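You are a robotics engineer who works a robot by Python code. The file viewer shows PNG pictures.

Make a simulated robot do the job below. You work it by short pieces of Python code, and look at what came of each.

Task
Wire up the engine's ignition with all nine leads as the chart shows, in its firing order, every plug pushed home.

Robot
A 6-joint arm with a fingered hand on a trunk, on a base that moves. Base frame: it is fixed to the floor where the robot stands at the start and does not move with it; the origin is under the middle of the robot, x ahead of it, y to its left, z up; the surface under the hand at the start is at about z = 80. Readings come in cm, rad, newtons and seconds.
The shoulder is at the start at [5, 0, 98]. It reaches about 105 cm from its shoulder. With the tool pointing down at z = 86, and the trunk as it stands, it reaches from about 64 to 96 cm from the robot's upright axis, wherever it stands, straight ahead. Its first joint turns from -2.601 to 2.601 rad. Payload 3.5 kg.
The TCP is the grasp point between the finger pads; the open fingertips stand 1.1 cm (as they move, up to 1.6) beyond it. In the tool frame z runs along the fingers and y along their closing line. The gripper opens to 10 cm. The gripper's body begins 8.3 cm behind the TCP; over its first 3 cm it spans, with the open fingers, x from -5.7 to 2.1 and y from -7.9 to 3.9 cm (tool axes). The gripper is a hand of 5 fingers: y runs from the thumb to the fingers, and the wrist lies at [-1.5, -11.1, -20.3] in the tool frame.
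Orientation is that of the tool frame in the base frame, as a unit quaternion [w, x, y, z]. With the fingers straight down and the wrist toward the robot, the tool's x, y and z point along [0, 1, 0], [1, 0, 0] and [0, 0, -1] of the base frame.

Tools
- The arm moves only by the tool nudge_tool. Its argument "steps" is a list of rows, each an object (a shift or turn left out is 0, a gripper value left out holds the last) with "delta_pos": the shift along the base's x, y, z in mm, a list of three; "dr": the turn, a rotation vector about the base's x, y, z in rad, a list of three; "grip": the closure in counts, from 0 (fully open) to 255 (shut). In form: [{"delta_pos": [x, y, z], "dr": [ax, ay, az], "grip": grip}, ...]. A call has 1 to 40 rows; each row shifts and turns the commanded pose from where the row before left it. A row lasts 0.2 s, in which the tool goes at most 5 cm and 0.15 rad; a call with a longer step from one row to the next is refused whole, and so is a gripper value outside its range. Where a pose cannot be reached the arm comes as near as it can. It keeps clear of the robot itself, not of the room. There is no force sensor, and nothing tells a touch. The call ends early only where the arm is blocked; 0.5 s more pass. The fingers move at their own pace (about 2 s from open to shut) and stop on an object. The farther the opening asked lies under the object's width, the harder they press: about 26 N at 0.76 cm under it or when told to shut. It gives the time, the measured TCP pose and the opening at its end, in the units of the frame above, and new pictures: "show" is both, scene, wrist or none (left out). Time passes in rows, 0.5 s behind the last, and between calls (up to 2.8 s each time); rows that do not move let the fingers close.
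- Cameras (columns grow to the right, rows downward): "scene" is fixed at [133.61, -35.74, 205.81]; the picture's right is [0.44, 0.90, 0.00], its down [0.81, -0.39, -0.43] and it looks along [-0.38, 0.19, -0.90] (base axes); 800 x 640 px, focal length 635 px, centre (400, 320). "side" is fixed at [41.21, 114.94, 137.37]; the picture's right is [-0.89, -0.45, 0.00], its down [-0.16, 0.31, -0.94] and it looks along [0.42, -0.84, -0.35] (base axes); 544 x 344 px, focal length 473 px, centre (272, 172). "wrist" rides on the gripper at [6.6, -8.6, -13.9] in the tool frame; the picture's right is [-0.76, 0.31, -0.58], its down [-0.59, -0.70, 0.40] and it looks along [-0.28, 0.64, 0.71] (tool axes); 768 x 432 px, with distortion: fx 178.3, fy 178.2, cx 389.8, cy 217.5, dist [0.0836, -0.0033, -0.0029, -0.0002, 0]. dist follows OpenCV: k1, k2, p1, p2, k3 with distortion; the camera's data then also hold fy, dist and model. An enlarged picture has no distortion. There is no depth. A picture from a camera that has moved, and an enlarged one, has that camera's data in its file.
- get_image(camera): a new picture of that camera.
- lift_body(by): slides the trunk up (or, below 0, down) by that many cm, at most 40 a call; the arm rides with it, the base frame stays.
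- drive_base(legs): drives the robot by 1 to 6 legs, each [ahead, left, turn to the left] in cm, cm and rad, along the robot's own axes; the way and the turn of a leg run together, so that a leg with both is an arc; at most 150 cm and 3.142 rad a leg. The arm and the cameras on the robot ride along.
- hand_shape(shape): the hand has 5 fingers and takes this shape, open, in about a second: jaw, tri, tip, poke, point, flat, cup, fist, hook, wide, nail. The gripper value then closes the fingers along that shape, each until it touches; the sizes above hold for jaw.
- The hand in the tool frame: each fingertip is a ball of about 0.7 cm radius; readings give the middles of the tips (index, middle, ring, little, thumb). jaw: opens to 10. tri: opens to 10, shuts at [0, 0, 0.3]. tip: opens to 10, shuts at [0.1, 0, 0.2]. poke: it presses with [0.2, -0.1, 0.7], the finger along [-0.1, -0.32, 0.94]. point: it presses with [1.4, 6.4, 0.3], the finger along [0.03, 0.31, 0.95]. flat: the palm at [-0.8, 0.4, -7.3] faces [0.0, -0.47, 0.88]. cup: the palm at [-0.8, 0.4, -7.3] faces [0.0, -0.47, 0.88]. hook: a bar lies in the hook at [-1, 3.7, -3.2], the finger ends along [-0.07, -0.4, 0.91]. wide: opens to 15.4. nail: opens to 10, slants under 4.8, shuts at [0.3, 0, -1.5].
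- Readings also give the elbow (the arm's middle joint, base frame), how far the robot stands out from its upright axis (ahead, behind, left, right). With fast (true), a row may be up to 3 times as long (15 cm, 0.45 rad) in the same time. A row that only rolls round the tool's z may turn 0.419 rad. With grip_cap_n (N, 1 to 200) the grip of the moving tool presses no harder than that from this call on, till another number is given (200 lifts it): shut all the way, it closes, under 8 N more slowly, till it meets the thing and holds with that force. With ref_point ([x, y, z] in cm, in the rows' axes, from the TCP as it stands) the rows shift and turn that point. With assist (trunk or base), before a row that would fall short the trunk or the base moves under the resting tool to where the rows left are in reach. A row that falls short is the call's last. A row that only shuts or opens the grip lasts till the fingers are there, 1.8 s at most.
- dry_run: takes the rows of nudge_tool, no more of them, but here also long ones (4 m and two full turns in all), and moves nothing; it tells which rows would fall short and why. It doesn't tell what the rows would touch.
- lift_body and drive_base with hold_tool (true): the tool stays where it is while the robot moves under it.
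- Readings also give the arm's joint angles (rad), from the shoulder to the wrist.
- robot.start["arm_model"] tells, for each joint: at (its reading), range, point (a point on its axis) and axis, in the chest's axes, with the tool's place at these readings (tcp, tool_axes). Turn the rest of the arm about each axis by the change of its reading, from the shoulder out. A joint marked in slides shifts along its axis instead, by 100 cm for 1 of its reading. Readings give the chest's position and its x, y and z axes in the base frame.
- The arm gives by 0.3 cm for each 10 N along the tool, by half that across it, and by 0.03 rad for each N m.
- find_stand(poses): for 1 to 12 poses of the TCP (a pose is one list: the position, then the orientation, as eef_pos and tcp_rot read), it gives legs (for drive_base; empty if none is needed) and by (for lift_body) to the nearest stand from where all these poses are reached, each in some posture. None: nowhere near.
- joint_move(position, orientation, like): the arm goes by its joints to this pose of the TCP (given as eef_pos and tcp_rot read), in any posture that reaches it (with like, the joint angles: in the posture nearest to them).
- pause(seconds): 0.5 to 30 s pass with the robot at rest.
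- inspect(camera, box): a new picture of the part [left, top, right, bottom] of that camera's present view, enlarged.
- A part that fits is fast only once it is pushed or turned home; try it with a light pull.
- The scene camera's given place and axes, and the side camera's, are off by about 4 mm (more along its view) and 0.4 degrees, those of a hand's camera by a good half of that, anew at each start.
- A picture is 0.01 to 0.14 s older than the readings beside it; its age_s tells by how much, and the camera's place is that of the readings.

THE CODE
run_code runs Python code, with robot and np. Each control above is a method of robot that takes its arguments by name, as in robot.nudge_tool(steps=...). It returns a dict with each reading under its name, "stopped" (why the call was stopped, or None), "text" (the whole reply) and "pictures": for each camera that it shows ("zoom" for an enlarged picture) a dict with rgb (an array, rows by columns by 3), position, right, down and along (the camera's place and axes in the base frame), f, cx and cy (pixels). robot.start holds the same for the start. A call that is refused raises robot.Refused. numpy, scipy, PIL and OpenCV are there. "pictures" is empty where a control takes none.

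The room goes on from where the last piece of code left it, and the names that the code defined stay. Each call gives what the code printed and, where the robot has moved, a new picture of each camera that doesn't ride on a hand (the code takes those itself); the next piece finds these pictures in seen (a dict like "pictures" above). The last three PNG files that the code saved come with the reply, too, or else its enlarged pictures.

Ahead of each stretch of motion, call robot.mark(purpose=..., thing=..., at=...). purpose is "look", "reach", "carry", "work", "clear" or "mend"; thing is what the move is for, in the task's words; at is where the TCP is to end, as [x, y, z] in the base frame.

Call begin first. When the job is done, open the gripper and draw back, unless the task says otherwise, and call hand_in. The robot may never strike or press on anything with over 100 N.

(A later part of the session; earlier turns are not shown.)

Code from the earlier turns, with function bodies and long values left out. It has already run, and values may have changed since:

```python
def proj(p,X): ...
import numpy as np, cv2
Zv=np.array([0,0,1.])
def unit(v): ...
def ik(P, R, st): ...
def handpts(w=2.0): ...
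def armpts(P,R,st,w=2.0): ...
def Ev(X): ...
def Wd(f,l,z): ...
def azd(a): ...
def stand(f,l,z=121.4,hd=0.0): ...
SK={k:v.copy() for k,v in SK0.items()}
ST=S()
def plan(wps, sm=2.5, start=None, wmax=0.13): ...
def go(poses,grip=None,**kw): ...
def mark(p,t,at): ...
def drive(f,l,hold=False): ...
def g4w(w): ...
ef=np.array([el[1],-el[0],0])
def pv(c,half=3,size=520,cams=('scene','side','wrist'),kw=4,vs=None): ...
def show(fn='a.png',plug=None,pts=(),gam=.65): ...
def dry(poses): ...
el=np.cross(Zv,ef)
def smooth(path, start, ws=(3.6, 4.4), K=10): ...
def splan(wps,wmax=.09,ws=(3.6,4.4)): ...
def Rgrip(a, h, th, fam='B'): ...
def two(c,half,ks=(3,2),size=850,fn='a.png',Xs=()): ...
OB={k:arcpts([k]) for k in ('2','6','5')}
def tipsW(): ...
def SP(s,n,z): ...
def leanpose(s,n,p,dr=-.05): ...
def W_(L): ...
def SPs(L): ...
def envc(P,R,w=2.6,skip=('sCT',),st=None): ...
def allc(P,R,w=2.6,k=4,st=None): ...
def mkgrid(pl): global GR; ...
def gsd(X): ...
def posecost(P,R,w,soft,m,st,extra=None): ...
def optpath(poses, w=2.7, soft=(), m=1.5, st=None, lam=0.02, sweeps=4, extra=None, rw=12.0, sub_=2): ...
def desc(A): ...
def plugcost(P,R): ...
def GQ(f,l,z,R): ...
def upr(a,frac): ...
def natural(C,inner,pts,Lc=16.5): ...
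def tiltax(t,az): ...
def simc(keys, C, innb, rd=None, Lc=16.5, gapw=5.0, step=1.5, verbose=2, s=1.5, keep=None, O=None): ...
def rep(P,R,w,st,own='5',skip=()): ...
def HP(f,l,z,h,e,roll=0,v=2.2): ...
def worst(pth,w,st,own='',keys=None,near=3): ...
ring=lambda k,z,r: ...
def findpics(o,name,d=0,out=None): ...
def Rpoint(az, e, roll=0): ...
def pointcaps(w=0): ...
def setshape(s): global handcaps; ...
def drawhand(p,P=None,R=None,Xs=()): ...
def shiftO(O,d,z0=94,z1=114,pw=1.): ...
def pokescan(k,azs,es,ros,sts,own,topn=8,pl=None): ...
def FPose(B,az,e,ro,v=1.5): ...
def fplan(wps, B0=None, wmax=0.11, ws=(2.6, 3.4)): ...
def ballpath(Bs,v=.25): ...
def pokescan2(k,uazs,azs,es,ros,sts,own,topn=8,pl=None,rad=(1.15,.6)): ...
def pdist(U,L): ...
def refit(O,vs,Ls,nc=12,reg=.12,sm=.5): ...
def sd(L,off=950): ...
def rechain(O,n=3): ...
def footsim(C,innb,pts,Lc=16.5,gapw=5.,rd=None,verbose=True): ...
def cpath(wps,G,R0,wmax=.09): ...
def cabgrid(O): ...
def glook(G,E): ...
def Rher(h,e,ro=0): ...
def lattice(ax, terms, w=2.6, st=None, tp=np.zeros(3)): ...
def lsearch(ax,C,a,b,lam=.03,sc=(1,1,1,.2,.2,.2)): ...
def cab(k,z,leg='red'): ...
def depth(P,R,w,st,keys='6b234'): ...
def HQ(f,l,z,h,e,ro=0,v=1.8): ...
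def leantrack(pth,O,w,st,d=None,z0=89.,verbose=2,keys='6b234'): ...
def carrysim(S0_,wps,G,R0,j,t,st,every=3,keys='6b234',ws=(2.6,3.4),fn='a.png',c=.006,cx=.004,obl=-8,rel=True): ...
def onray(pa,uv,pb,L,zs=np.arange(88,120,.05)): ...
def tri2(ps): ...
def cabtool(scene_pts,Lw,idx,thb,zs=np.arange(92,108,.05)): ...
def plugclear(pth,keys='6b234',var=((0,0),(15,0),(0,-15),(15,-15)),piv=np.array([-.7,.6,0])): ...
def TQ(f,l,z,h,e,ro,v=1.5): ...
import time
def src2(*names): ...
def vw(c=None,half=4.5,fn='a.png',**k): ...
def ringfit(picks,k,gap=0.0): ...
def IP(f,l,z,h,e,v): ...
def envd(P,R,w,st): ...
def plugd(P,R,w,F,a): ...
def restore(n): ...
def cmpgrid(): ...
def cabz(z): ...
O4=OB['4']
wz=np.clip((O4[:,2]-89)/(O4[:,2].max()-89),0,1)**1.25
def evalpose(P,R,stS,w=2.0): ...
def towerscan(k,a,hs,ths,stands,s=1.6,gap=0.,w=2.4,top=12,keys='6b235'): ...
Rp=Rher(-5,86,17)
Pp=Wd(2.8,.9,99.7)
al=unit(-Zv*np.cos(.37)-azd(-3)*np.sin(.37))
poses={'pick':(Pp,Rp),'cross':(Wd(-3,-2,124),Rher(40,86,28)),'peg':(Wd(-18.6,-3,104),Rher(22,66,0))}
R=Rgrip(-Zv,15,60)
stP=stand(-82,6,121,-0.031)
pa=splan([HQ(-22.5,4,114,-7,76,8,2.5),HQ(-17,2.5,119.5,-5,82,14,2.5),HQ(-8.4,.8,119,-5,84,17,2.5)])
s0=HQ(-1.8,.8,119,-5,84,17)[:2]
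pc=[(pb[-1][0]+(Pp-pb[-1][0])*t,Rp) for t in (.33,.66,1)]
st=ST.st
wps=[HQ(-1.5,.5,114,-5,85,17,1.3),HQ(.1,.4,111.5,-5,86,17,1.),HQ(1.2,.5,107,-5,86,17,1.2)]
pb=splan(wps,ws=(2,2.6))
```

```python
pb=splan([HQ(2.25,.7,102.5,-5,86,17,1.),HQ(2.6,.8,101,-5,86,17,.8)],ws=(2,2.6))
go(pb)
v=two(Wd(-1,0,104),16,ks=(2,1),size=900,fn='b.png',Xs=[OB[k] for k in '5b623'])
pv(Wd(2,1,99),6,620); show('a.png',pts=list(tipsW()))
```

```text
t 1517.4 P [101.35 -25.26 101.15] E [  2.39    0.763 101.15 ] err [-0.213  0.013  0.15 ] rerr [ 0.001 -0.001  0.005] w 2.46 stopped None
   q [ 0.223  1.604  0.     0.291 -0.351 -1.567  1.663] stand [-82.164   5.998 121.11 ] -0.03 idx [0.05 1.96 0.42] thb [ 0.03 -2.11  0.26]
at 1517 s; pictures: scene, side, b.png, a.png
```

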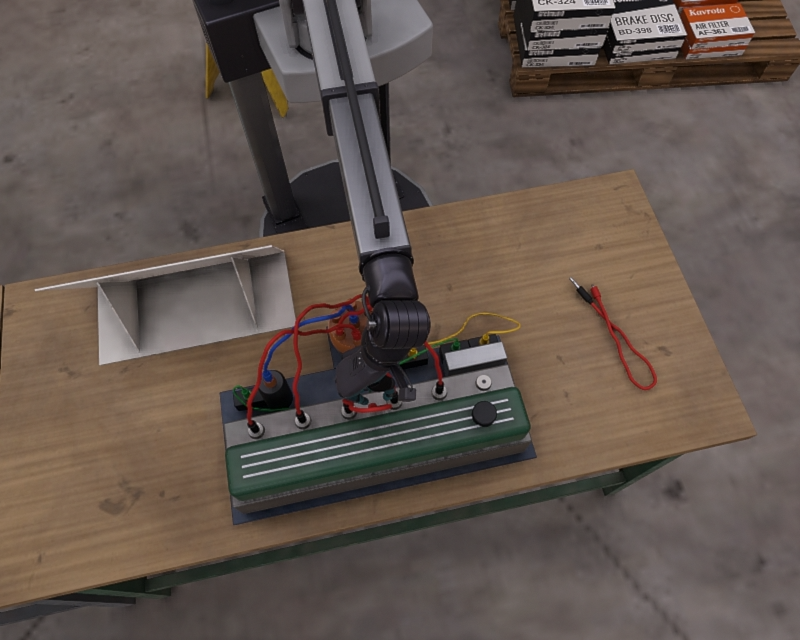

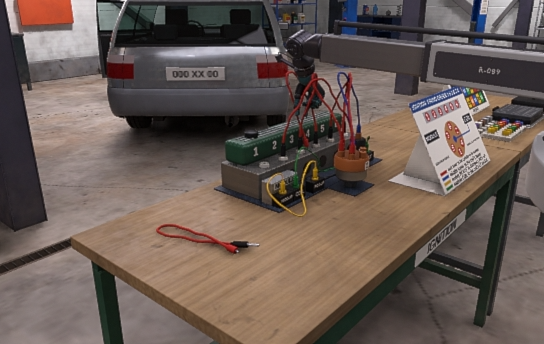

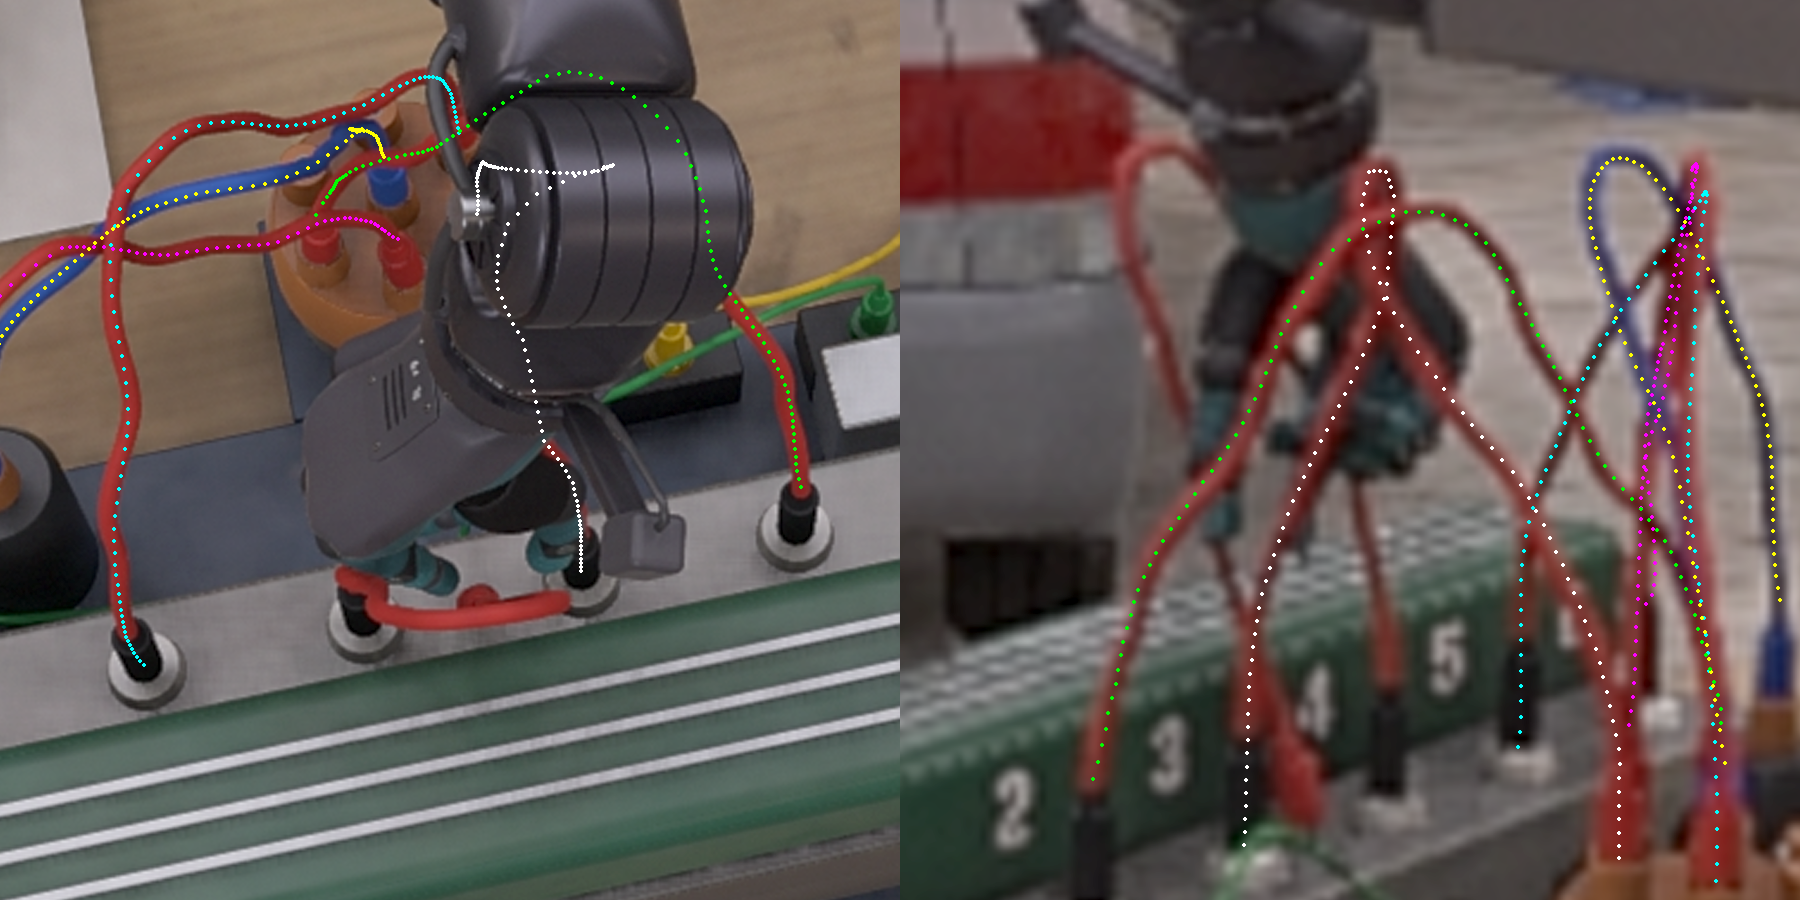

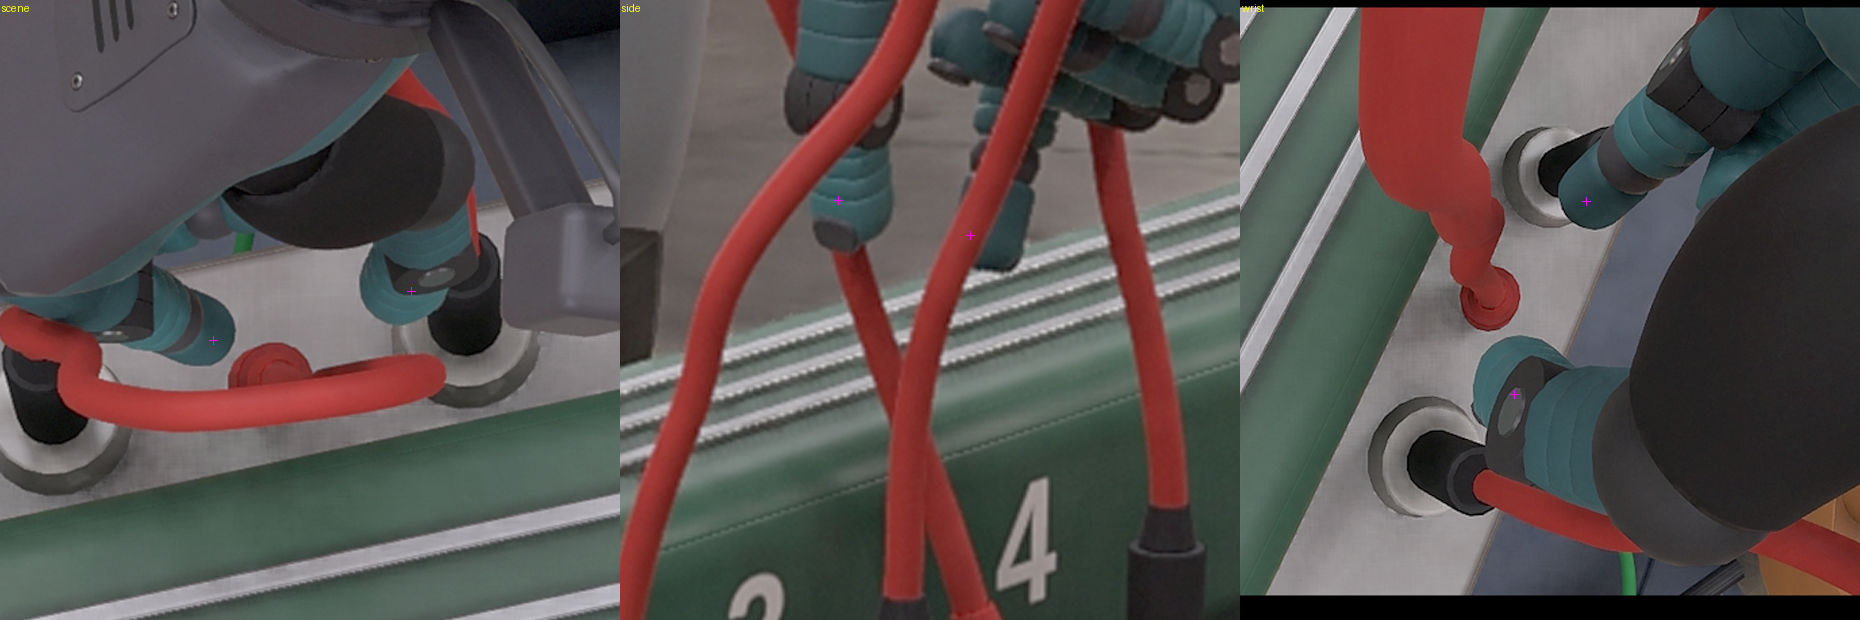

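```python
sc4=[(365,625),(360,600),(345,580),(372,590),(380,608),(430,617),(490,614),(540,607),(560,602),(520,603),(490,605),(478,604)]
sd4=sd([(1392,790),(1386,690),(1375,600),(1360,500),(1330,400),(1290,300),(1240,210),(1200,165),(1165,148),(1135,158),(1122,200),(1135,270),(1165,350),(1190,430),(1215,530),(1245,610),(1275,700),(1295,760),(1310,810)],900)
O=OB['4']+np.outer(wz,ef*8)
for _ in range(3): O=refit(O,v,[sc4,sd4],reg=.06)
O4n=O; print(np.round(Ev(O[::5]),1))
show('a.png',pts=list(O[::2]))
X,r,n=armpts(ST.P,ST.Rc,st,2.5); m=np.linalg.norm(X-ST.P,axis=1)<26; g=np.linalg.norm(X[m][:,None]-O[None],axis=2)-r[m][:,None]-.35
i=O[:,2].argmax()
for nm,sl_ in (('black',slice(0,i)),('red',slice(i,None))):
    a_,b_=np.unravel_index(g[:,sl_].argmin(),g[:,sl_].shape); print(nm,g[:,sl_].min().round(2),n[m][a_],Ev(O[sl_][b_]).round(1),(ST.Rc.T@(O[sl_][b_]-ST.Pc)).round(1))
print(((O[i:][::3]-ST.Pc)@ST.Rc).round(1))
```

```text
[[  0.1  -4.4  89.9]
 [  0.   -4.4  92.3]
 [  0.3  -4.5  94.8]
 [  0.9  -4.6  97.3]
 [  1.6  -4.6  99.7]
 [  2.2  -4.6 102.1]
 [  3.2  -4.5 104.5]
 [  4.1  -4.  106.7]
 [  5.   -3.7 108.8]
 [  6.4  -3.2 111. ]
 [  7.6  -2.  112.9]
 [  8.2   0.2 113.5]
 [  7.8   2.1 112.1]
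 [  7.    2.2 109.8]
 [  6.3   1.8 107.4]
 [  5.5   1.5 105.1]
 [  4.7   1.4 102.9]
 [  4.    1.2 100.5]
 [  3.1   0.9  98.2]
 [  2.4   0.4  95.8]
 [  1.5   0.1  93.5]
 [  0.6   0.2  91.1]]
black 0.23 idx [[  3.6  -4.3 105.4]] [ 1.8  3.5 -5.6]
red 1.12 thb [[  4.2   1.3 101. ]] [ 1.5 -0.6  0.3]
[[  6.5  -2.7 -12. ]
 [  6.4  -4.1 -11.4]
 [  5.9  -4.7 -10.2]
 [  5.4  -4.7  -8.8]
 [  4.8  -4.3  -7.5]
 [  4.3  -3.6  -6.3]
 [  3.8  -2.9  -5.1]
 [  3.2  -2.3  -3.9]
 [  2.7  -1.8  -2.6]
 [  2.1  -1.3  -1.4]
 [  1.7  -0.7  -0.1]
 [  1.1  -0.2   1.1]
 [  0.5   0.4   2.4]
 [ -0.    1.2   3.6]
 [ -0.5   1.9   4.8]
 [ -1.1   2.5   6. ]
 [ -1.7   3.1   7.3]
 [ -2.3   3.5   8.6]]
at 1517 s; pictures: a.png
```

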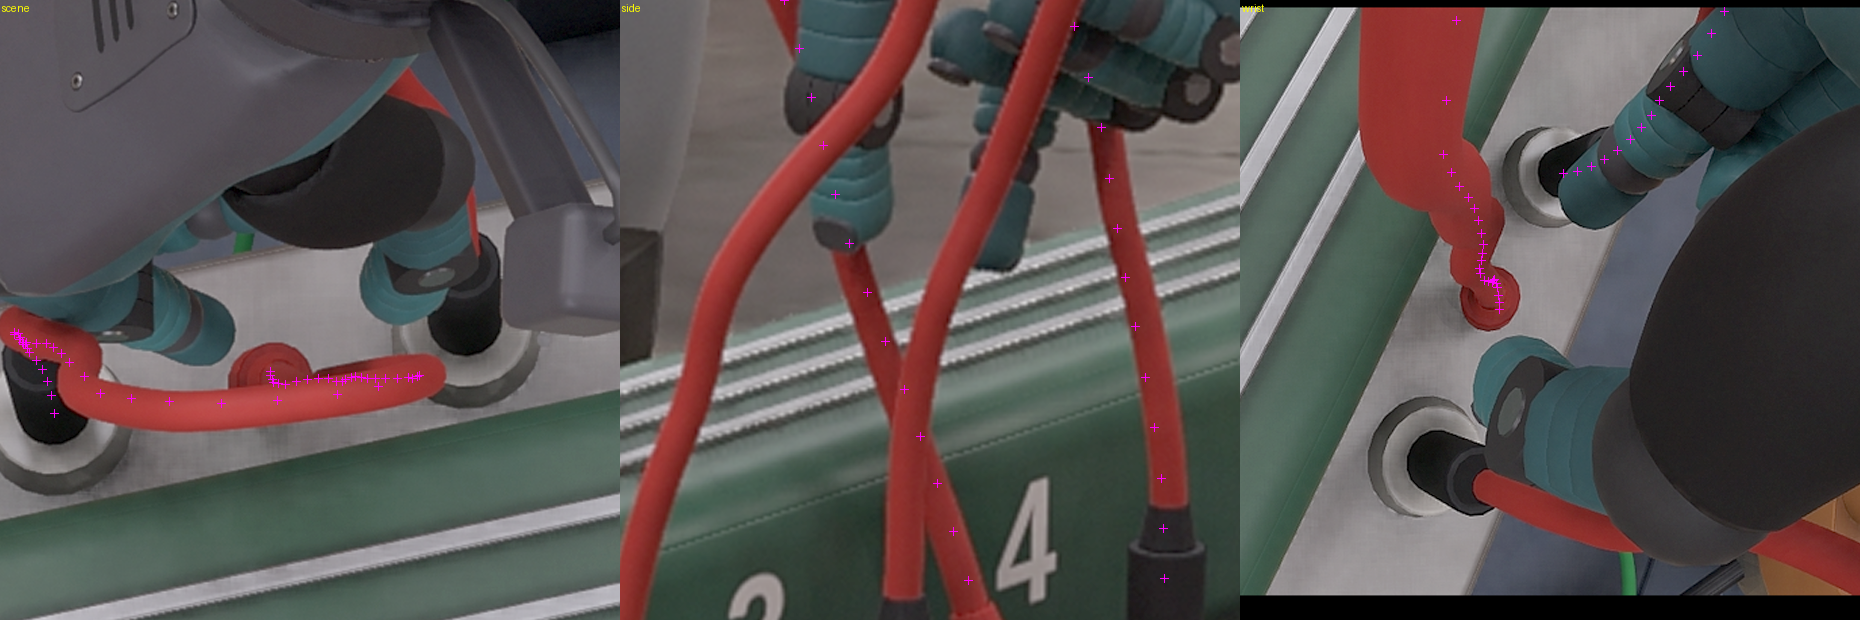

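```python
md=(O4n-O4); it4=O4[:,2].argmax()
hp,hr,hn=handpts(2.5); sel=hp[:,2]>-19; hp_,hr_,hn_=hp[sel],hr[sel]+np.where(hn[sel]=='idx',.22,.1),hn[sel]
def leanof(P,R):
    X=P+hp_@R.T; far=np.linalg.norm(X-P,axis=1)>2.2
    for k in np.arange(1.5,0.19,-.05):
        OO=O4+md*k; g=np.linalg.norm(X[far][:,None]-OO[None],axis=2)-hr_[far][:,None]-.35
        if g.min()<0: break
    else: return None
    if k>1.45: return None
    k+=.025; OO=O4+md*k; T=(OO[it4+8:]-P)@R; j=np.argsort(T[:,2]); c=[np.interp(.4,T[j,2],T[j,i]) for i in (0,1)]
    a_,b_=np.unravel_index(g.argmin(),g.shape); tt=[np.interp(2,T[j,2],T[j,i])-np.interp(-1.2,T[j,2],T[j,i]) for i in (0,1)]
    return k,np.array(c),str(hn_[far][a_]),'black' if b_<it4 else 'red',np.degrees(np.arctan(np.array(tt)/3.2)).round()
print(leanof(ST.Pc,ST.Rc))
t0=time.time(); out4=[]
for z in (98.5,99.5,100.5):
  for h in (-35,-25,-15,-5,5):
    for e in (80,84,88):
      for ro in (5,11,17,23):
        R=Rher(h,e,ro); P=Wd(2.8,1.0,z); ok=False
        for _ in range(5):
            o=leanof(P,R)
            if o is None: break
            if abs(o[1][0])<.15 and abs(o[1][1]+.1)<.25: ok=True; break
            d=R[:,0]*o[1][0]+R[:,1]*(o[1][1]+.1); d[2]=0; P=P+d*1.2
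        if not ok: continue
        q=ik(P,R,st)[0]; ev_=evalpose(P,R,st,2.5)
        if q[3]<.325 and abs(q[5])<1.97: out4.append((ev_[0],z,h,e,ro,Ev(P)[0].round(1),round(o[0],2),o[2:],ev_[1],q[3].round(2)))
print(time.time()-t0)
for z in (98.5,99.5,100.5):
    for x in sorted([x for x in out4 if x[1]==z],key=lambda x:-x[0])[:10]: print(x)
    print()
```

```text
(np.float64(1.0749999999999995), array([ 1.735, -0.529]), 'idx', 'black', array([-25.,  24.]))
5.704965829849243
(0.4, 98.5, 5, 84, 5, array([ 3.9,  0.6, 98.5]), np.float64(1.32), ('plm', 'black', array([-32.,  15.])), 'boom', np.float64(0.29))
(0.2, 98.5, -35, 88, 23, array([ 3.3,  0.7, 98.5]), np.float64(1.12), ('thb', 'red', array([-18.,  44.])), 'lit', np.float64(0.32))
(0.2, 98.5, -25, 88, 17, array([ 2.8,  0.7, 98.5]), np.float64(0.92), ('thb', 'red', array([-17.,  34.])), 'lit', np.float64(0.32))
(0.2, 98.5, -5, 80, 11, array([ 3.3,  0.7, 98.5]), np.float64(1.12), ('plm', 'black', array([-32.,  25.])), 'plm', np.float64(0.28))
(0.2, 98.5, -5, 88, 5, array([ 4. ,  0.6, 98.5]), np.float64(1.37), ('plm', 'black', array([-27.,  19.])), 'boom', np.float64(0.32))
(0.1, 98.5, -25, 84, 23, array([ 2.4,  0.7, 98.5]), np.float64(0.77), ('thb', 'red', array([-19.,  39.])), 'plm', np.float64(0.29))
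(-0.2, 98.5, -35, 84, 23, array([ 2.5,  0.7, 98.5]), np.float64(0.87), ('thb', 'red', array([-18.,  41.])), 'plm', np.float64(0.3))
(-0.2, 98.5, -15, 84, 11, array([ 2.8,  1. , 98.5]), np.float64(0.92), ('plm', 'black', array([-22.,  26.])), 'lit', np.float64(0.3))
(-0.2, 98.5, -15, 88, 5, array([ 2.8,  1. , 98.5]), np.float64(0.92), ('plm', 'black', array([-18.,  19.])), 'lit', np.float64(0.32))
(-0.4, 98.5, -25, 84, 17, array([ 2.4,  0.7, 98.5]), np.float64(0.77), ('thb', 'red', array([-18.,  33.])), 'lit', np.float64(0.3))

(1.3, 99.5, 5, 88, 5, array([ 4.7,  0.8, 99.5]), np.float64(1.42), ('plm', 'black', array([-30.,  13.])), 'boom', np.float64(0.31))
(1.2, 99.5, 5, 84, 5, array([ 4.4,  0.8, 99.5]), np.float64(1.32), ('plm', 'black', array([-32.,  13.])), 'lit', np.float64(0.29))
(0.8, 99.5, -5, 88, 5, array([ 4.4,  0.8, 99.5]), np.float64(1.32), ('plm', 'black', array([-27.,  17.])), 'boom', np.float64(0.32))
(0.4, 99.5, -25, 88, 17, array([ 3. ,  0.9, 99.5]), np.float64(0.92), ('thb', 'red', array([-18.,  32.])), 'lit', np.float64(0.32))
(0.3, 99.5, -35, 88, 23, array([ 3.5,  0.9, 99.5]), np.float64(1.07), ('thb', 'red', array([-18.,  42.])), 'lit', np.float64(0.32))
(0.3, 99.5, -5, 80, 11, array([ 3.5,  0.9, 99.5]), np.float64(1.07), ('plm', 'black', array([-31.,  23.])), 'plm', np.float64(0.28))
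(0.3, 99.5, -5, 84, 5, array([ 3.5,  0.9, 99.5]), np.float64(1.07), ('plm', 'black', array([-27.,  16.])), 'lit', np.float64(0.3))
(0.2, 99.5, -25, 84, 23, array([ 2.8,  1. , 99.5]), np.float64(0.77), ('thb', 'red', array([-20.,  37.])), 'lit', np.float64(0.3))
(0.2, 99.5, 5, 80, 5, array([ 3.5,  0.9, 99.5]), np.float64(1.07), ('plm', 'black', array([-32.,  13.])), 'fln', np.float64(0.27))
(0.1, 99.5, -15, 84, 11, array([ 3.1,  1. , 99.5]), np.float64(0.92), ('plm', 'black', array([-23.,  24.])), 'lit', np.float64(0.31))

(1.9, 100.5, 5, 88, 5, array([  5.1,   1. , 100.5]), np.float64(1.37), ('plm', 'black', array([-28.,  10.])), 'boom', np.float64(0.31))
(1.6, 100.5, -15, 84, 17, array([  4.5,   0.9, 100.5]), np.float64(1.22), ('plm', 'black', array([-29.,  31.])), 'lit', np.float64(0.31))
(1.6, 100.5, 5, 84, 5, array([  4.7,   1. , 100.5]), np.float64(1.27), ('plm', 'black', array([-31.,  10.])), 'lit', np.float64(0.3))
(0.9, 100.5, -5, 80, 11, array([  4. ,   1. , 100.5]), np.float64(1.07), ('plm', 'black', array([-31.,  20.])), 'plm', np.float64(0.29))
(0.9, 100.5, -5, 84, 5, array([  3.8,   1. , 100.5]), np.float64(1.02), ('plm', 'black', array([-25.,  13.])), 'lit', np.float64(0.3))
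(0.7, 100.5, -15, 84, 11, array([  3.6,   1. , 100.5]), np.float64(0.97), ('plm', 'black', array([-24.,  22.])), 'lit', np.float64(0.31))
(0.6, 100.5, -35, 88, 23, array([  3.7,   1. , 100.5]), np.float64(1.02), ('thb', 'red', array([-18.,  39.])), 'lit', np.float64(0.32))
(0.5, 100.5, -25, 84, 23, array([  3. ,   1. , 100.5]), np.float64(0.77), ('thb', 'red', array([-20.,  35.])), 'lit', np.float64(0.3))
(0.3, 100.5, 5, 80, 5, array([  3.8,   1. , 100.5]), np.float64(1.02), ('plm', 'black', array([-30.,  10.])), 'fln', np.float64(0.27))
(0.2, 100.5, -25, 84, 17, array([  3.1,   1.1, 100.5]), np.float64(0.82), ('thb', 'red', array([-20.,  29.])), 'plm', np.float64(0.31))
at 1517 s; pictures: none, as the robot has not moved
```

```python
R=Rher(2,83,5); P=Wd(4.0,.9,100)
print(leanof(P,R),evalpose(P,R,st,2.5),ik(P,R,st)[0].round(2))
pb=splan([(P,R,.5)],wmax=.05,ws=(1.5,2)); print(len(pb),worst(pb,2.5,st,keys='6b235'))
go(pb)
v=two(Wd(-1,0,104),16,ks=(2,1),size=900,fn='b.png',Xs=[OB[k] for k in '5b623'])
pv(ST.Pc,4.5,620); show('a.png',pts=list(tipsW()))
```

```text
(np.float64(1.1749999999999996), array([ 0.217, -0.133]), 'plm', 'black', array([-30.,  13.])) (1.0, 'lit', 1.0, 'lit', 0.0) [ 0.17  1.57  0.    0.29 -0.56 -1.47  1.65]
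9 {'6': (6.9, 'plm', 0), 'b': (5.4, 'plm', 0), '2': (1.7, 'boom', 7), '3': (1.1, 'lit', 6), '5': (6.4, 'plm', 0)}
t 1519.4 P [102.72 -25.69 100.04] E [  3.823   0.665 100.04 ] err [-0.227 -0.187  0.04 ] rerr [-0.002  0.002 -0.002] w 2.46 stopped None
   q [ 0.169  1.567  0.     0.288 -0.564 -1.475  1.649] stand [-82.164   5.998 121.11 ] -0.03 idx [0.05 1.96 0.42] thb [ 0.03 -2.11  0.26]
at 1519 s; pictures: scene, side, b.png, a.png
```

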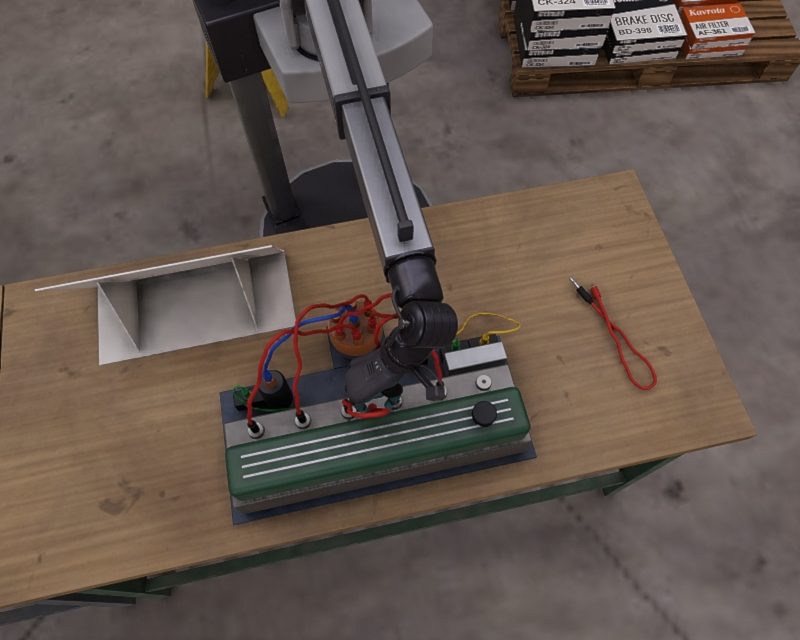

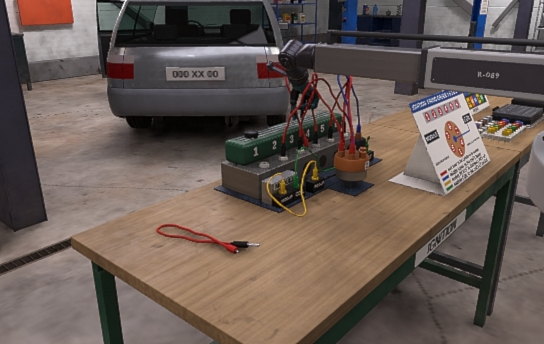

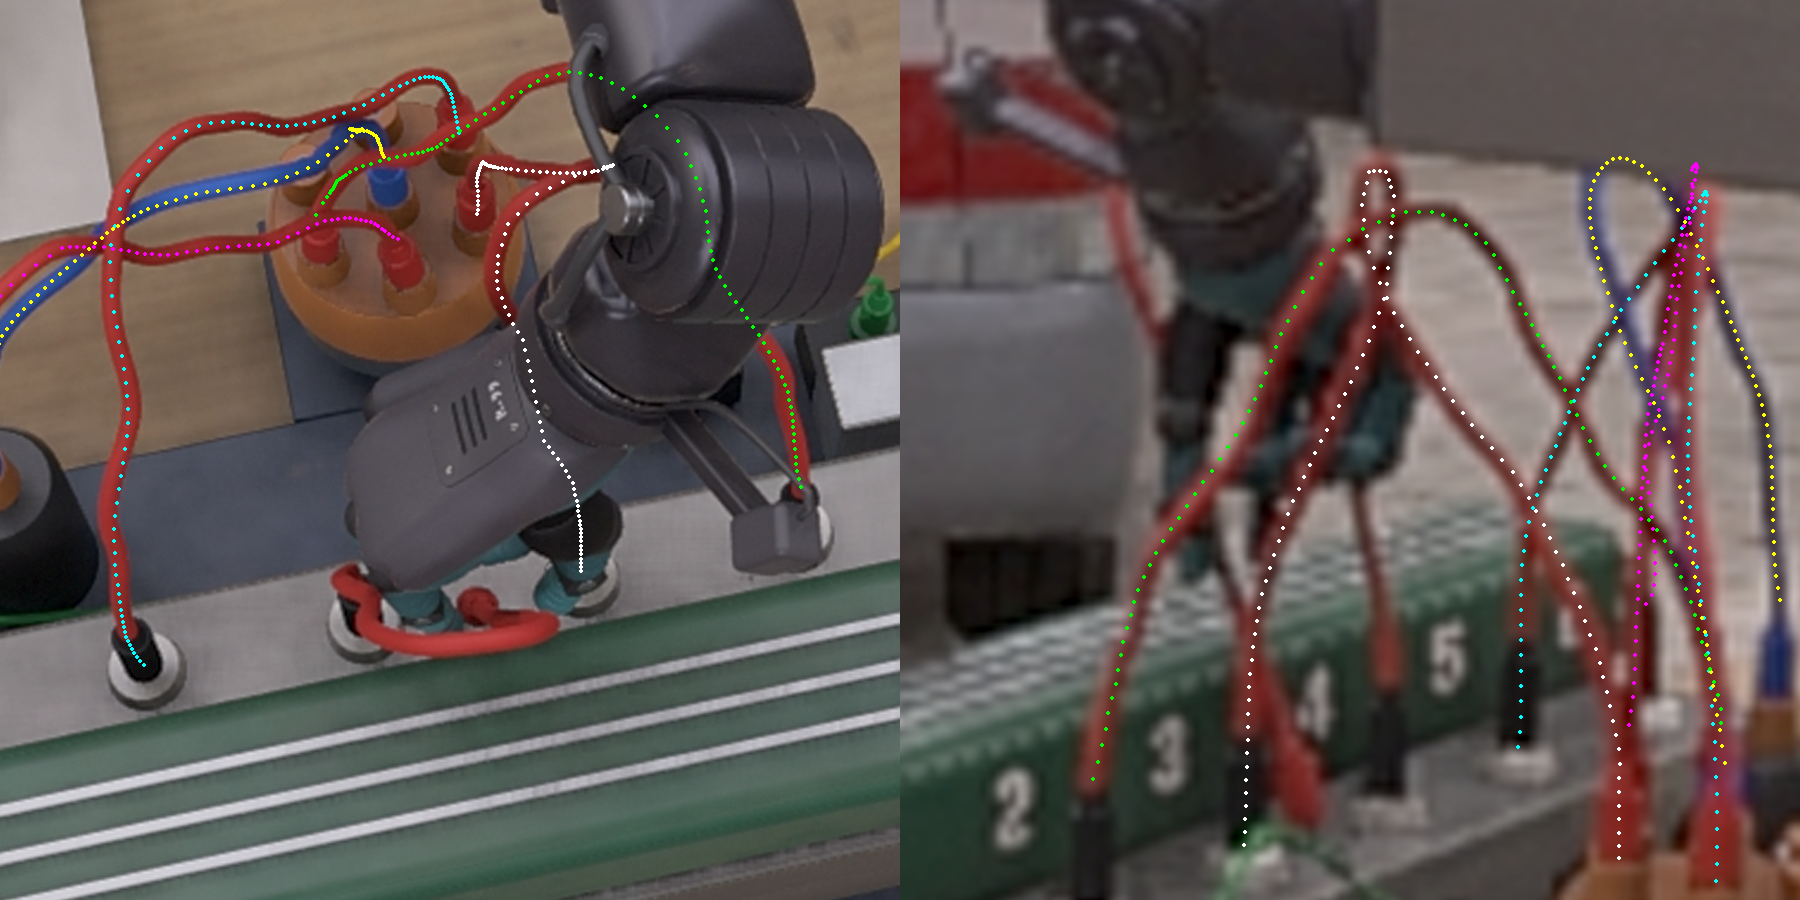

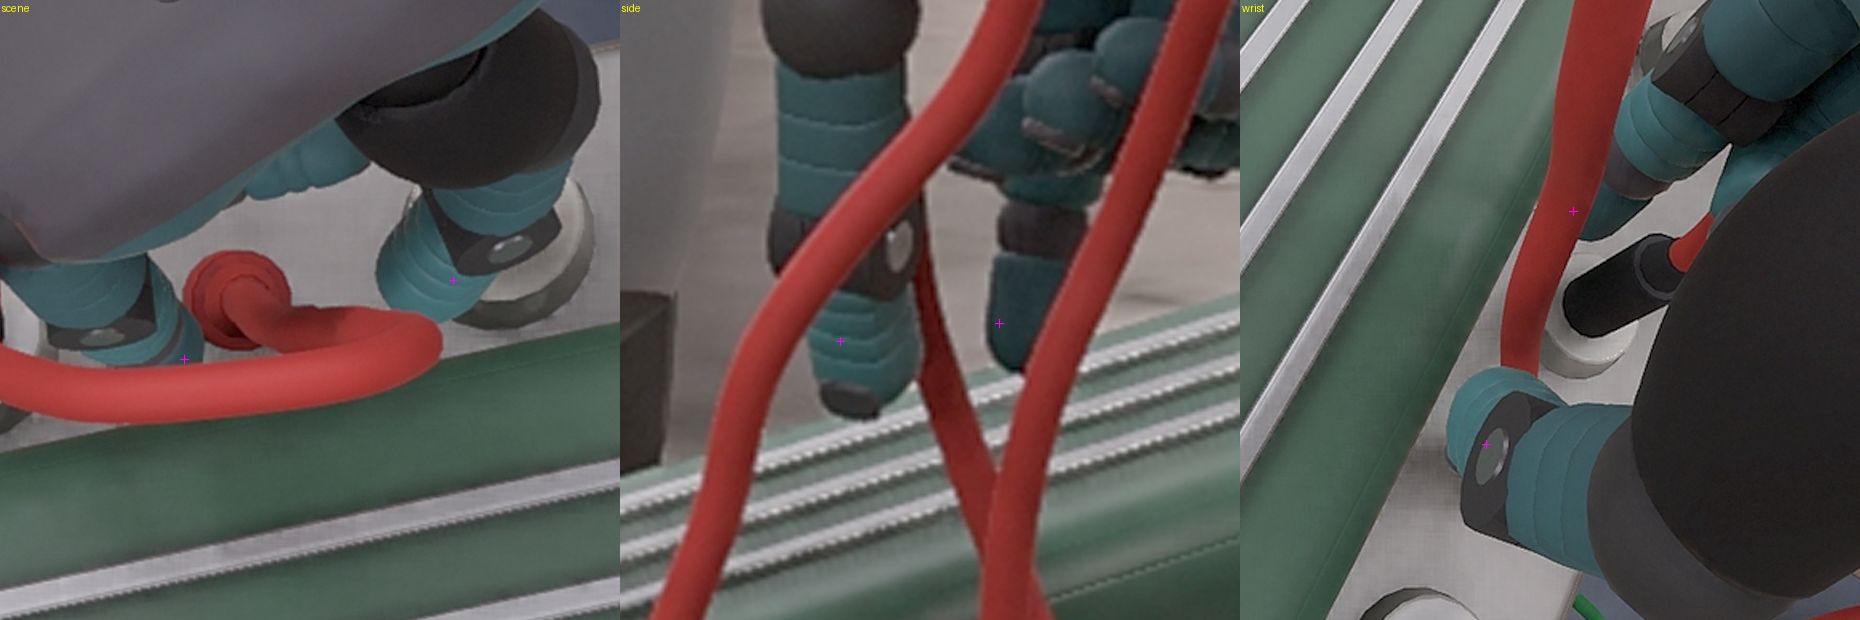

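```python
I=tri2([(160,342),(1022,330),(1598,205)]); T=tri2([(422,278),(865,362),(1500,420)]); M=(I+T)/2
print('idx',(ST.Rc.T@(I-ST.Pc)).round(2),'thb',(ST.Rc.T@(T-ST.Pc)).round(2))
Lw=sd([(1530,480),(1524,420),(1521,370),(1522,320),(1540,260),(1570,200),(1588,130),(1598,60),(1610,0)],1240)
for uv in sd([(1030,590),(985,495),(957,425),(935,360),(920,300)],620):
    o=np.array(ST.pv[1]['position']); p=ST.pv[1]; d=unit(p['along']*p['f']+p['right']*(uv[0]-p['cx'])+p['down']*(uv[1]-p['cy'])); t=np.linalg.norm(ST.Pc-o)+np.arange(-4,4,.02); X=o+np.outer(t,d)
    e=np.linalg.norm(pdist(proj(ST.pv[2],X),Lw),axis=1); X=X[e.argmin()]; print(uv,Ev(X)[0].round(2),e.min().round(1),'scene px',proj(ST.pv[0],X)[0].round(),'wrist px',(proj(ST.pv[2],X)[0]+[1240,0]).round(),'rel mid',(ST.Rc.T@(X-M)).round(2))
```

```text
idx [-0.27  2.25  0.41] thb [-0.19 -1.64  0.54]
(410, 590) [ 3.01 -0.34 95.72] 0.0 scene px [226. 349.] wrist px [1522.  338.] rel mid [-1.3   1.27  3.52]
(365, 495) [ 3.46  0.21 97.19] 0.1 scene px [263. 341.] wrist px [1522.  332.] rel mid [-0.67  0.62  2.18]
(337, 425) [ 3.83  0.42 98.22] 0.2 scene px [280. 342.] wrist px [1523.  317.] rel mid [-0.16  0.33  1.22]
(315, 360) [ 4.13  0.58 99.17] 0.1 scene px [293. 340.] wrist px [1528.  301.] rel mid [0.25 0.09 0.33]
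(300, 300) [  4.42   0.59 100.02] 0.3 scene px [295. 341.] wrist px [1535.  277.] rel mid [ 0.64  0.02 -0.47]
at 1519 s; pictures: none, as the robot has not moved
```

```python
def leanof(P,R,step=.02):
    X=P+hp_@R.T; far=np.linalg.norm(X-P,axis=1)>2.2
    for k in np.arange(1.6,0.4,-step):
        OO=O4+md*k; g=np.linalg.norm(X[far][:,None]-OO[None],axis=2)-hr_[far][:,None]-.35
        if g.min()<0: break
    else: return None
    if k>1.55: return None
    OO=O4+md*k; T=(OO[it4+8:]-P)@R; j=np.argsort(T[:,2]); c=[np.interp(.4,T[j,2],T[j,i]) for i in (0,1)]
    a_,b_=np.unravel_index(g.argmin(),g.shape); tt=[np.interp(2,T[j,2],T[j,i])-np.interp(-1.2,T[j,2],T[j,i]) for i in (0,1)]
    return round(k,2),np.array(c).round(2),str(hn_[far][a_]),'black' if b_<it4 else 'red',np.degrees(np.arctan(np.array(tt)/3.2)).round()
c0=leanof(ST.Pc,ST.Rc); print(c0)
for h,e,ro in [(2,83,5),(2,80,5),(-4,83,5),(-4,81,5),(-8,82,5),(2,83,0),(-3,82,2),(-8,84,4)]:
    for df,dl,dz in [(.3,0,0),(.6,0,0),(.6,.4,0),(.3,.2,-.4),(1.,.3,0)]:
        R=Rher(h,e,ro); P=ST.Pc+ef*df+el*dl+Zv*dz; o=leanof(P,R); ev_=evalpose(P,R,st,2.5)
        if o is not None and o[1][0]-c0[1][0]<-.4: print((h,e,ro),(df,dl,dz),o,(o[1]-c0[1]).round(2),ev_[:2])
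```

```text
(np.float64(1.16), array([ 0.16, -0.14]), 'plm', 'black', array([-30.,  13.]))
(2, 83, 5) (0.6, 0.4, 0) (np.float64(1.12), array([-0.65,  0.25]), 'plm', 'black', array([-29.,  13.])) [-0.81  0.39] (1.1, 'lit')
(2, 83, 5) (0.3, 0.2, -0.4) (np.float64(1.16), array([-0.37,  0.11]), 'plm', 'black', array([-30.,  14.])) [-0.53  0.25] (0.8, 'lit')
(2, 83, 5) (1.0, 0.3, 0) (np.float64(1.2), array([-0.79,  0.17]), 'plm', 'black', array([-31.,  13.])) [-0.95  0.31] (1.6, 'lit')
(2, 80, 5) (0.3, 0, 0) (np.float64(1.14), array([-0.26, -0.15]), 'plm', 'black', array([-32.,  13.])) [-0.42 -0.01] (0.9, 'lit')
(2, 80, 5) (0.6, 0, 0) (np.float64(1.18), array([-0.44, -0.13]), 'plm', 'black', array([-33.,  14.])) [-0.6   0.01] (1.1, 'lit')
(2, 80, 5) (0.6, 0.4, 0) (np.float64(1.06), array([-0.9 ,  0.23]), 'plm', 'black', array([-31.,  13.])) [-1.06  0.37] (0.9, 'lit')
(2, 80, 5) (0.3, 0.2, -0.4) (np.float64(1.1), array([-0.61,  0.09]), 'plm', 'black', array([-32.,  14.])) [-0.77  0.23] (0.6, 'lit')
(2, 80, 5) (1.0, 0.3, 0) (np.float64(1.16), array([-0.98,  0.17]), 'plm', 'black', array([-33.,  14.])) [-1.14  0.31] (1.2, 'lit')
(-4, 83, 5) (0.3, 0, 0) (np.float64(1.14), array([-0.25, -0.13]), 'plm', 'black', array([-29.,  15.])) [-0.41  0.01] (1.0, 'lit')
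(-4, 83, 5) (0.6, 0, 0) (np.float64(1.18), array([-0.42, -0.1 ]), 'plm', 'black', array([-29.,  16.])) [-0.58  0.04] (1.3, 'lit')
(-4, 83, 5) (0.6, 0.4, 0) (np.float64(1.06), array([-0.83,  0.31]), 'plm', 'black', array([-28.,  15.])) [-0.99  0.45] (1.1, 'lit')
(-4, 83, 5) (0.3, 0.2, -0.4) (np.float64(1.1), array([-0.56,  0.14]), 'plm', 'black', array([-29.,  16.])) [-0.72  0.28] (0.7, 'lit')
(-4, 83, 5) (1.0, 0.3, 0) (np.float64(1.16), array([-0.91,  0.25]), 'plm', 'black', array([-29.,  16.])) [-1.07  0.39] (1.5, 'lit')
(-4, 81, 5) (0.3, 0, 0) (np.float64(1.08), array([-0.48, -0.12]), 'plm', 'black', array([-30.,  15.])) [-0.64  0.02] (0.9, 'lit')
(-4, 81, 5) (0.6, 0, 0) (np.float64(1.14), array([-0.59, -0.09]), 'plm', 'black', array([-31.,  16.])) [-0.75  0.05] (1.1, 'lit')
(-4, 81, 5) (0.6, 0.4, 0) (np.float64(1.02), array([-1.  ,  0.31]), 'plm', 'black', array([-29.,  15.])) [-1.16  0.45] (0.9, 'lit')
(-4, 81, 5) (0.3, 0.2, -0.4) (np.float64(1.06), array([-0.73,  0.14]), 'plm', 'black', array([-30.,  16.])) [-0.89  0.28] (0.7, 'lit')
(-4, 81, 5) (1.0, 0.3, 0) (np.float64(1.1), array([-1.16,  0.26]), 'plm', 'black', array([-30.,  16.])) [-1.32  0.4 ] (1.2, 'lit')
(-8, 82, 5) (0.3, 0, 0) (np.float64(1.06), array([-0.55, -0.09]), 'plm', 'black', array([-28.,  16.])) [-0.71  0.05] (0.9, 'lit')
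(-8, 82, 5) (0.6, 0, 0) (np.float64(1.12), array([-0.66, -0.05]), 'plm', 'black', array([-29.,  17.])) [-0.82  0.09] (1.1, 'lit')
(-8, 82, 5) (0.6, 0.4, 0) (np.float64(1.0), array([-1.04,  0.38]), 'plm', 'black', array([-27.,  16.])) [-1.2   0.52] (0.9, 'lit')
(-8, 82, 5) (0.3, 0.2, -0.4) (np.float64(1.02), array([-0.84,  0.19]), 'plm', 'black', array([-28.,  17.])) [-1.    0.33] (0.8, 'lit')
(-8, 82, 5) (1.0, 0.3, 0) (np.float64(1.08), array([-1.2 ,  0.33]), 'plm', 'black', array([-28.,  17.])) [-1.36  0.47] (1.3, 'lit')
(2, 83, 0) (0.3, 0, 0) (np.float64(0.94), array([-0.92, -0.27]), 'plm', 'black', array([-26.,   7.])) [-1.08 -0.13] (0.6, 'boom')
(2, 83, 0) (0.6, 0, 0) (np.float64(0.96), array([-1.17, -0.26]), 'mid', 'red', array([-26.,   7.])) [-1.33 -0.12] (0.7, 'boom')
(2, 83, 0) (0.6, 0.4, 0) (np.float64(0.96), array([-1.19,  0.14]), 'mid', 'red', array([-26.,   7.])) [-1.35  0.28] (0.6, 'boom')
(2, 83, 0) (0.3, 0.2, -0.4) (np.float64(0.9), array([-1.22, -0.05]), 'mid', 'red', array([-26.,   7.])) [-1.38  0.09] (0.3, 'boom')
(2, 83, 0) (1.0, 0.3, 0) (np.float64(1.06), array([-1.27,  0.07]), 'mid', 'red', array([-28.,   7.])) [-1.43  0.21] (0.7, 'boom')
(-3, 82, 2) (0.3, 0, 0) (np.float64(1.0), array([-0.75, -0.16]), 'plm', 'black', array([-28.,  11.])) [-0.91 -0.02] (0.8, 'lit')
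(-3, 82, 2) (0.6, 0, 0) (np.float64(1.04), array([-0.93, -0.14]), 'plm', 'black', array([-28.,  11.])) [-1.09  0.  ] (1.1, 'lit')
(-3, 82, 2) (0.6, 0.4, 0) (np.float64(0.96), array([-1.19,  0.26]), 'mid', 'red', array([-27.,  11.])) [-1.35  0.4 ] (0.9, 'lit')
(-3, 82, 2) (0.3, 0.2, -0.4) (np.float64(0.92), array([-1.17,  0.08]), 'plm', 'black', array([-27.,  11.])) [-1.33  0.22] (0.6, 'lit')
(-3, 82, 2) (1.0, 0.3, 0) (np.float64(1.04), array([-1.35,  0.2 ]), 'mid', 'red', array([-28.,  12.])) [-1.51  0.34] (1.1, 'boom')
(-8, 84, 4) (0.3, 0, 0) (np.float64(1.08), array([-0.46, -0.11]), 'plm', 'black', array([-26.,  15.])) [-0.62  0.03] (1.0, 'lit')
(-8, 84, 4) (0.6, 0, 0) (np.float64(1.14), array([-0.56, -0.07]), 'plm', 'black', array([-27.,  16.])) [-0.72  0.07] (1.3, 'lit')
(-8, 84, 4) (0.6, 0.4, 0) (np.float64(1.0), array([-1.  ,  0.36]), 'plm', 'black', array([-25.,  15.])) [-1.16  0.5 ] (0.9, 'lit')
(-8, 84, 4) (0.3, 0.2, -0.4) (np.float64(1.04), array([-0.74,  0.17]), 'plm', 'black', array([-26.,  16.])) [-0.9   0.31] (0.8, 'lit')
(-8, 84, 4) (1.0, 0.3, 0) (np.float64(1.08), array([-1.16,  0.31]), 'plm', 'black', array([-26.,  15.])) [-1.32  0.45] (1.3, 'lit')
at 1519 s; pictures: none, as the robot has not moved
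```

```python
go(plan([(ST.Pc+ef*.55+el*.12-Zv*.1,Rher(2,83,4),.3)],sm=1))
pv(ST.Pc,4.5,620); show('a.png',pts=[ST.Pc+ST.Rc@np.array(p) for p in ([-.27,2.25,.41],[-.19,-1.64,.54])])
```

```text
t 1520.5 P [103.36 -25.46 100.04] E [  4.391   1.039 100.04 ] err [-0.15   0.055  0.14 ] rerr [-0.001 -0.003 -0.003] w 2.46 stopped None
   q [ 0.162  1.566  0.     0.293 -0.581 -1.473  1.66 ] stand [-82.164   5.998 121.11 ] -0.03 idx [0.05 1.96 0.42] thb [ 0.03 -2.11  0.26]
at 1520 s; pictures: scene, side, a.png
```

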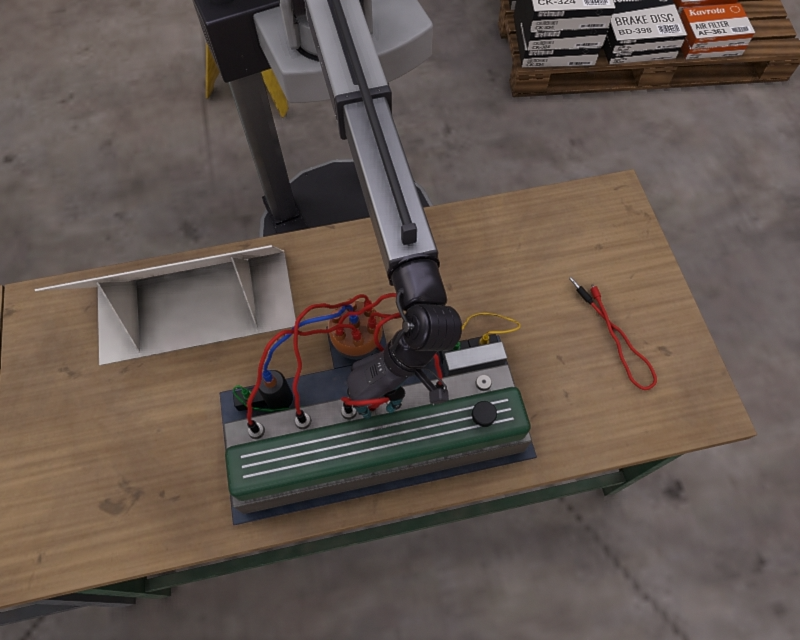

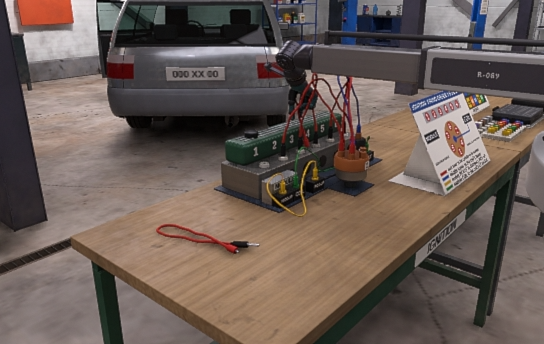

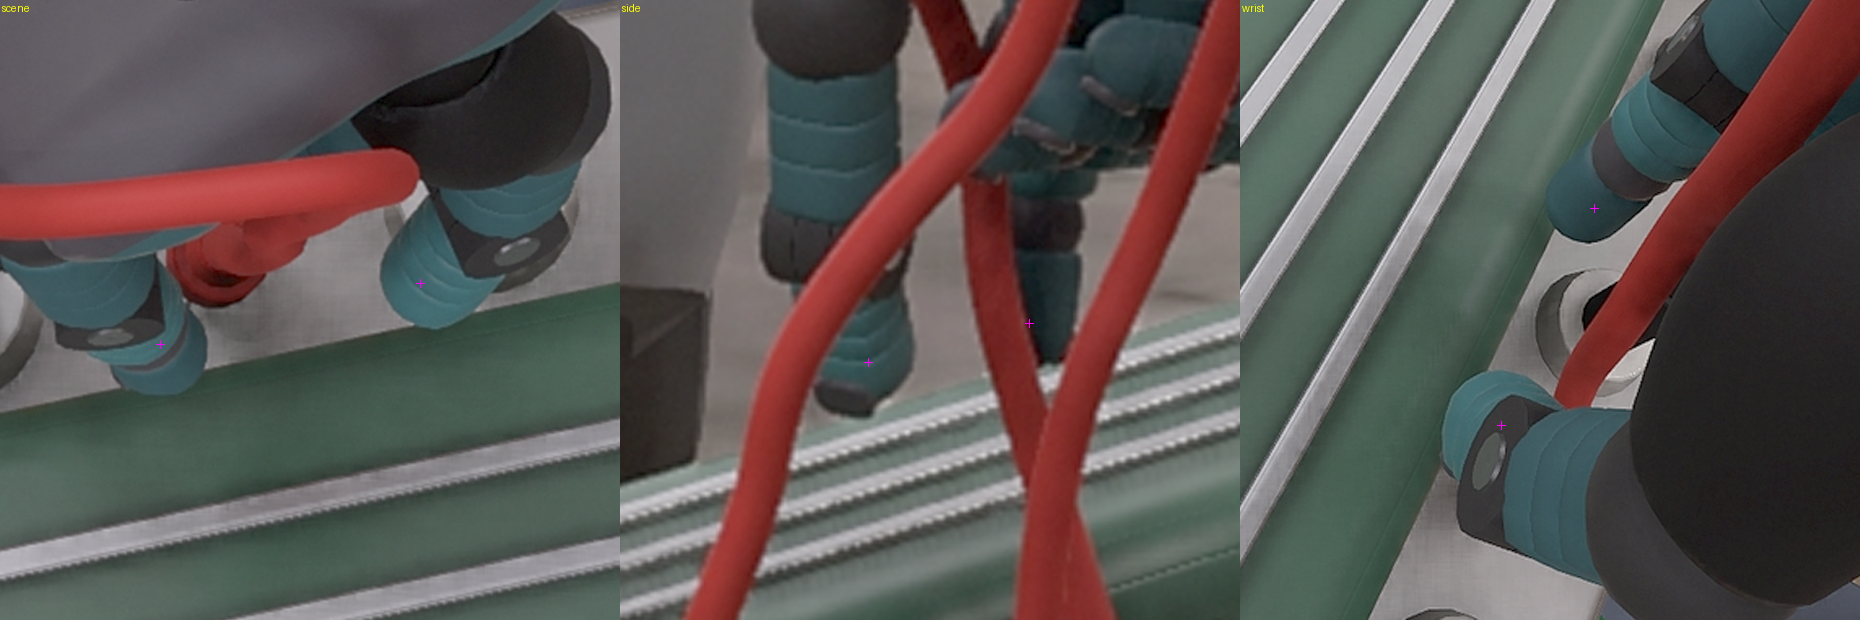

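```python
I=tri2([(162,350),(1035,322),(1592,205)]); T=tri2([(428,283),(862,360),(1497,422)]); M=(I+T)/2
print('idx',(ST.Rc.T@(I-ST.Pc)).round(2),'thb',(ST.Rc.T@(T-ST.Pc)).round(2))
Lw=sd([(1560,450),(1575,395),(1595,350),(1630,295),(1680,225),(1740,160),(1800,70),(1850,0)],1240)
def sidewrist(pts,Lw,M):
    Q=[]
    for uv in sd(pts,620):
        p=ST.pv[1]; o=np.array(p['position']); d=unit(p['along']*p['f']+p['right']*(uv[0]-p['cx'])+p['down']*(uv[1]-p['cy'])); t=np.linalg.norm(M-o)+np.arange(-4,4,.02); X=o+np.outer(t,d)
        e=np.linalg.norm(pdist(proj(ST.pv[2],X),Lw),axis=1); X=X[e.argmin()]; Q.append(X); print(uv,Ev(X)[0].round(2),e.min().round(1),'scene px',proj(ST.pv[0],X)[0].round(),'wrist px',(proj(ST.pv[2],X)[0]+[1240,0]).round(),'rel mid',(ST.Rc.T@(X-M)).round(2))
    return np.array(Q)
Q=sidewrist([(1085,600),(1045,470),(1015,385),(995,300),(985,220),(965,80),(935,5)],Lw,M)
v=two(Wd(-1,0,104),16,ks=(2,1),size=900,fn='b.png',Xs=[OB[k] for k in '5b623'])
```

```text
idx [-0.24  2.29  0.43] thb [-0.12 -1.71  0.5 ]
(465, 600) [ 2.27  0.16 95.78] 0.1 scene px [233. 259.] wrist px [1575.  395.] rel mid [-2.6   0.77  3.28]
(425, 470) [ 2.9   0.35 97.65] 0.2 scene px [249. 259.] wrist px [1589.  363.] rel mid [-1.74  0.47  1.51]
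(395, 385) [ 3.31  0.58 98.9 ] 0.0 scene px [266. 257.] wrist px [1599.  344.] rel mid [-1.18  0.18  0.35]
(375, 300) [  3.66   0.65 100.11] 0.4 scene px [272. 253.] wrist px [1616.  316.] rel mid [-0.69  0.04 -0.81]
(365, 220) [  3.93   0.57 101.24] 0.0 scene px [267. 248.] wrist px [1640.  281.] rel mid [-0.29  0.05 -1.9 ]
(345, 80) [  4.37   0.52 103.22] 0.1 scene px [265. 237.] wrist px [1689.  216.] rel mid [ 0.4  -0.03 -3.81]
(315, 5) [  4.68   0.87 104.33] 0.4 scene px [291. 228.] wrist px [1708.  194.] rel mid [ 0.84 -0.44 -4.85]
at 1520 s; pictures: b.png
```

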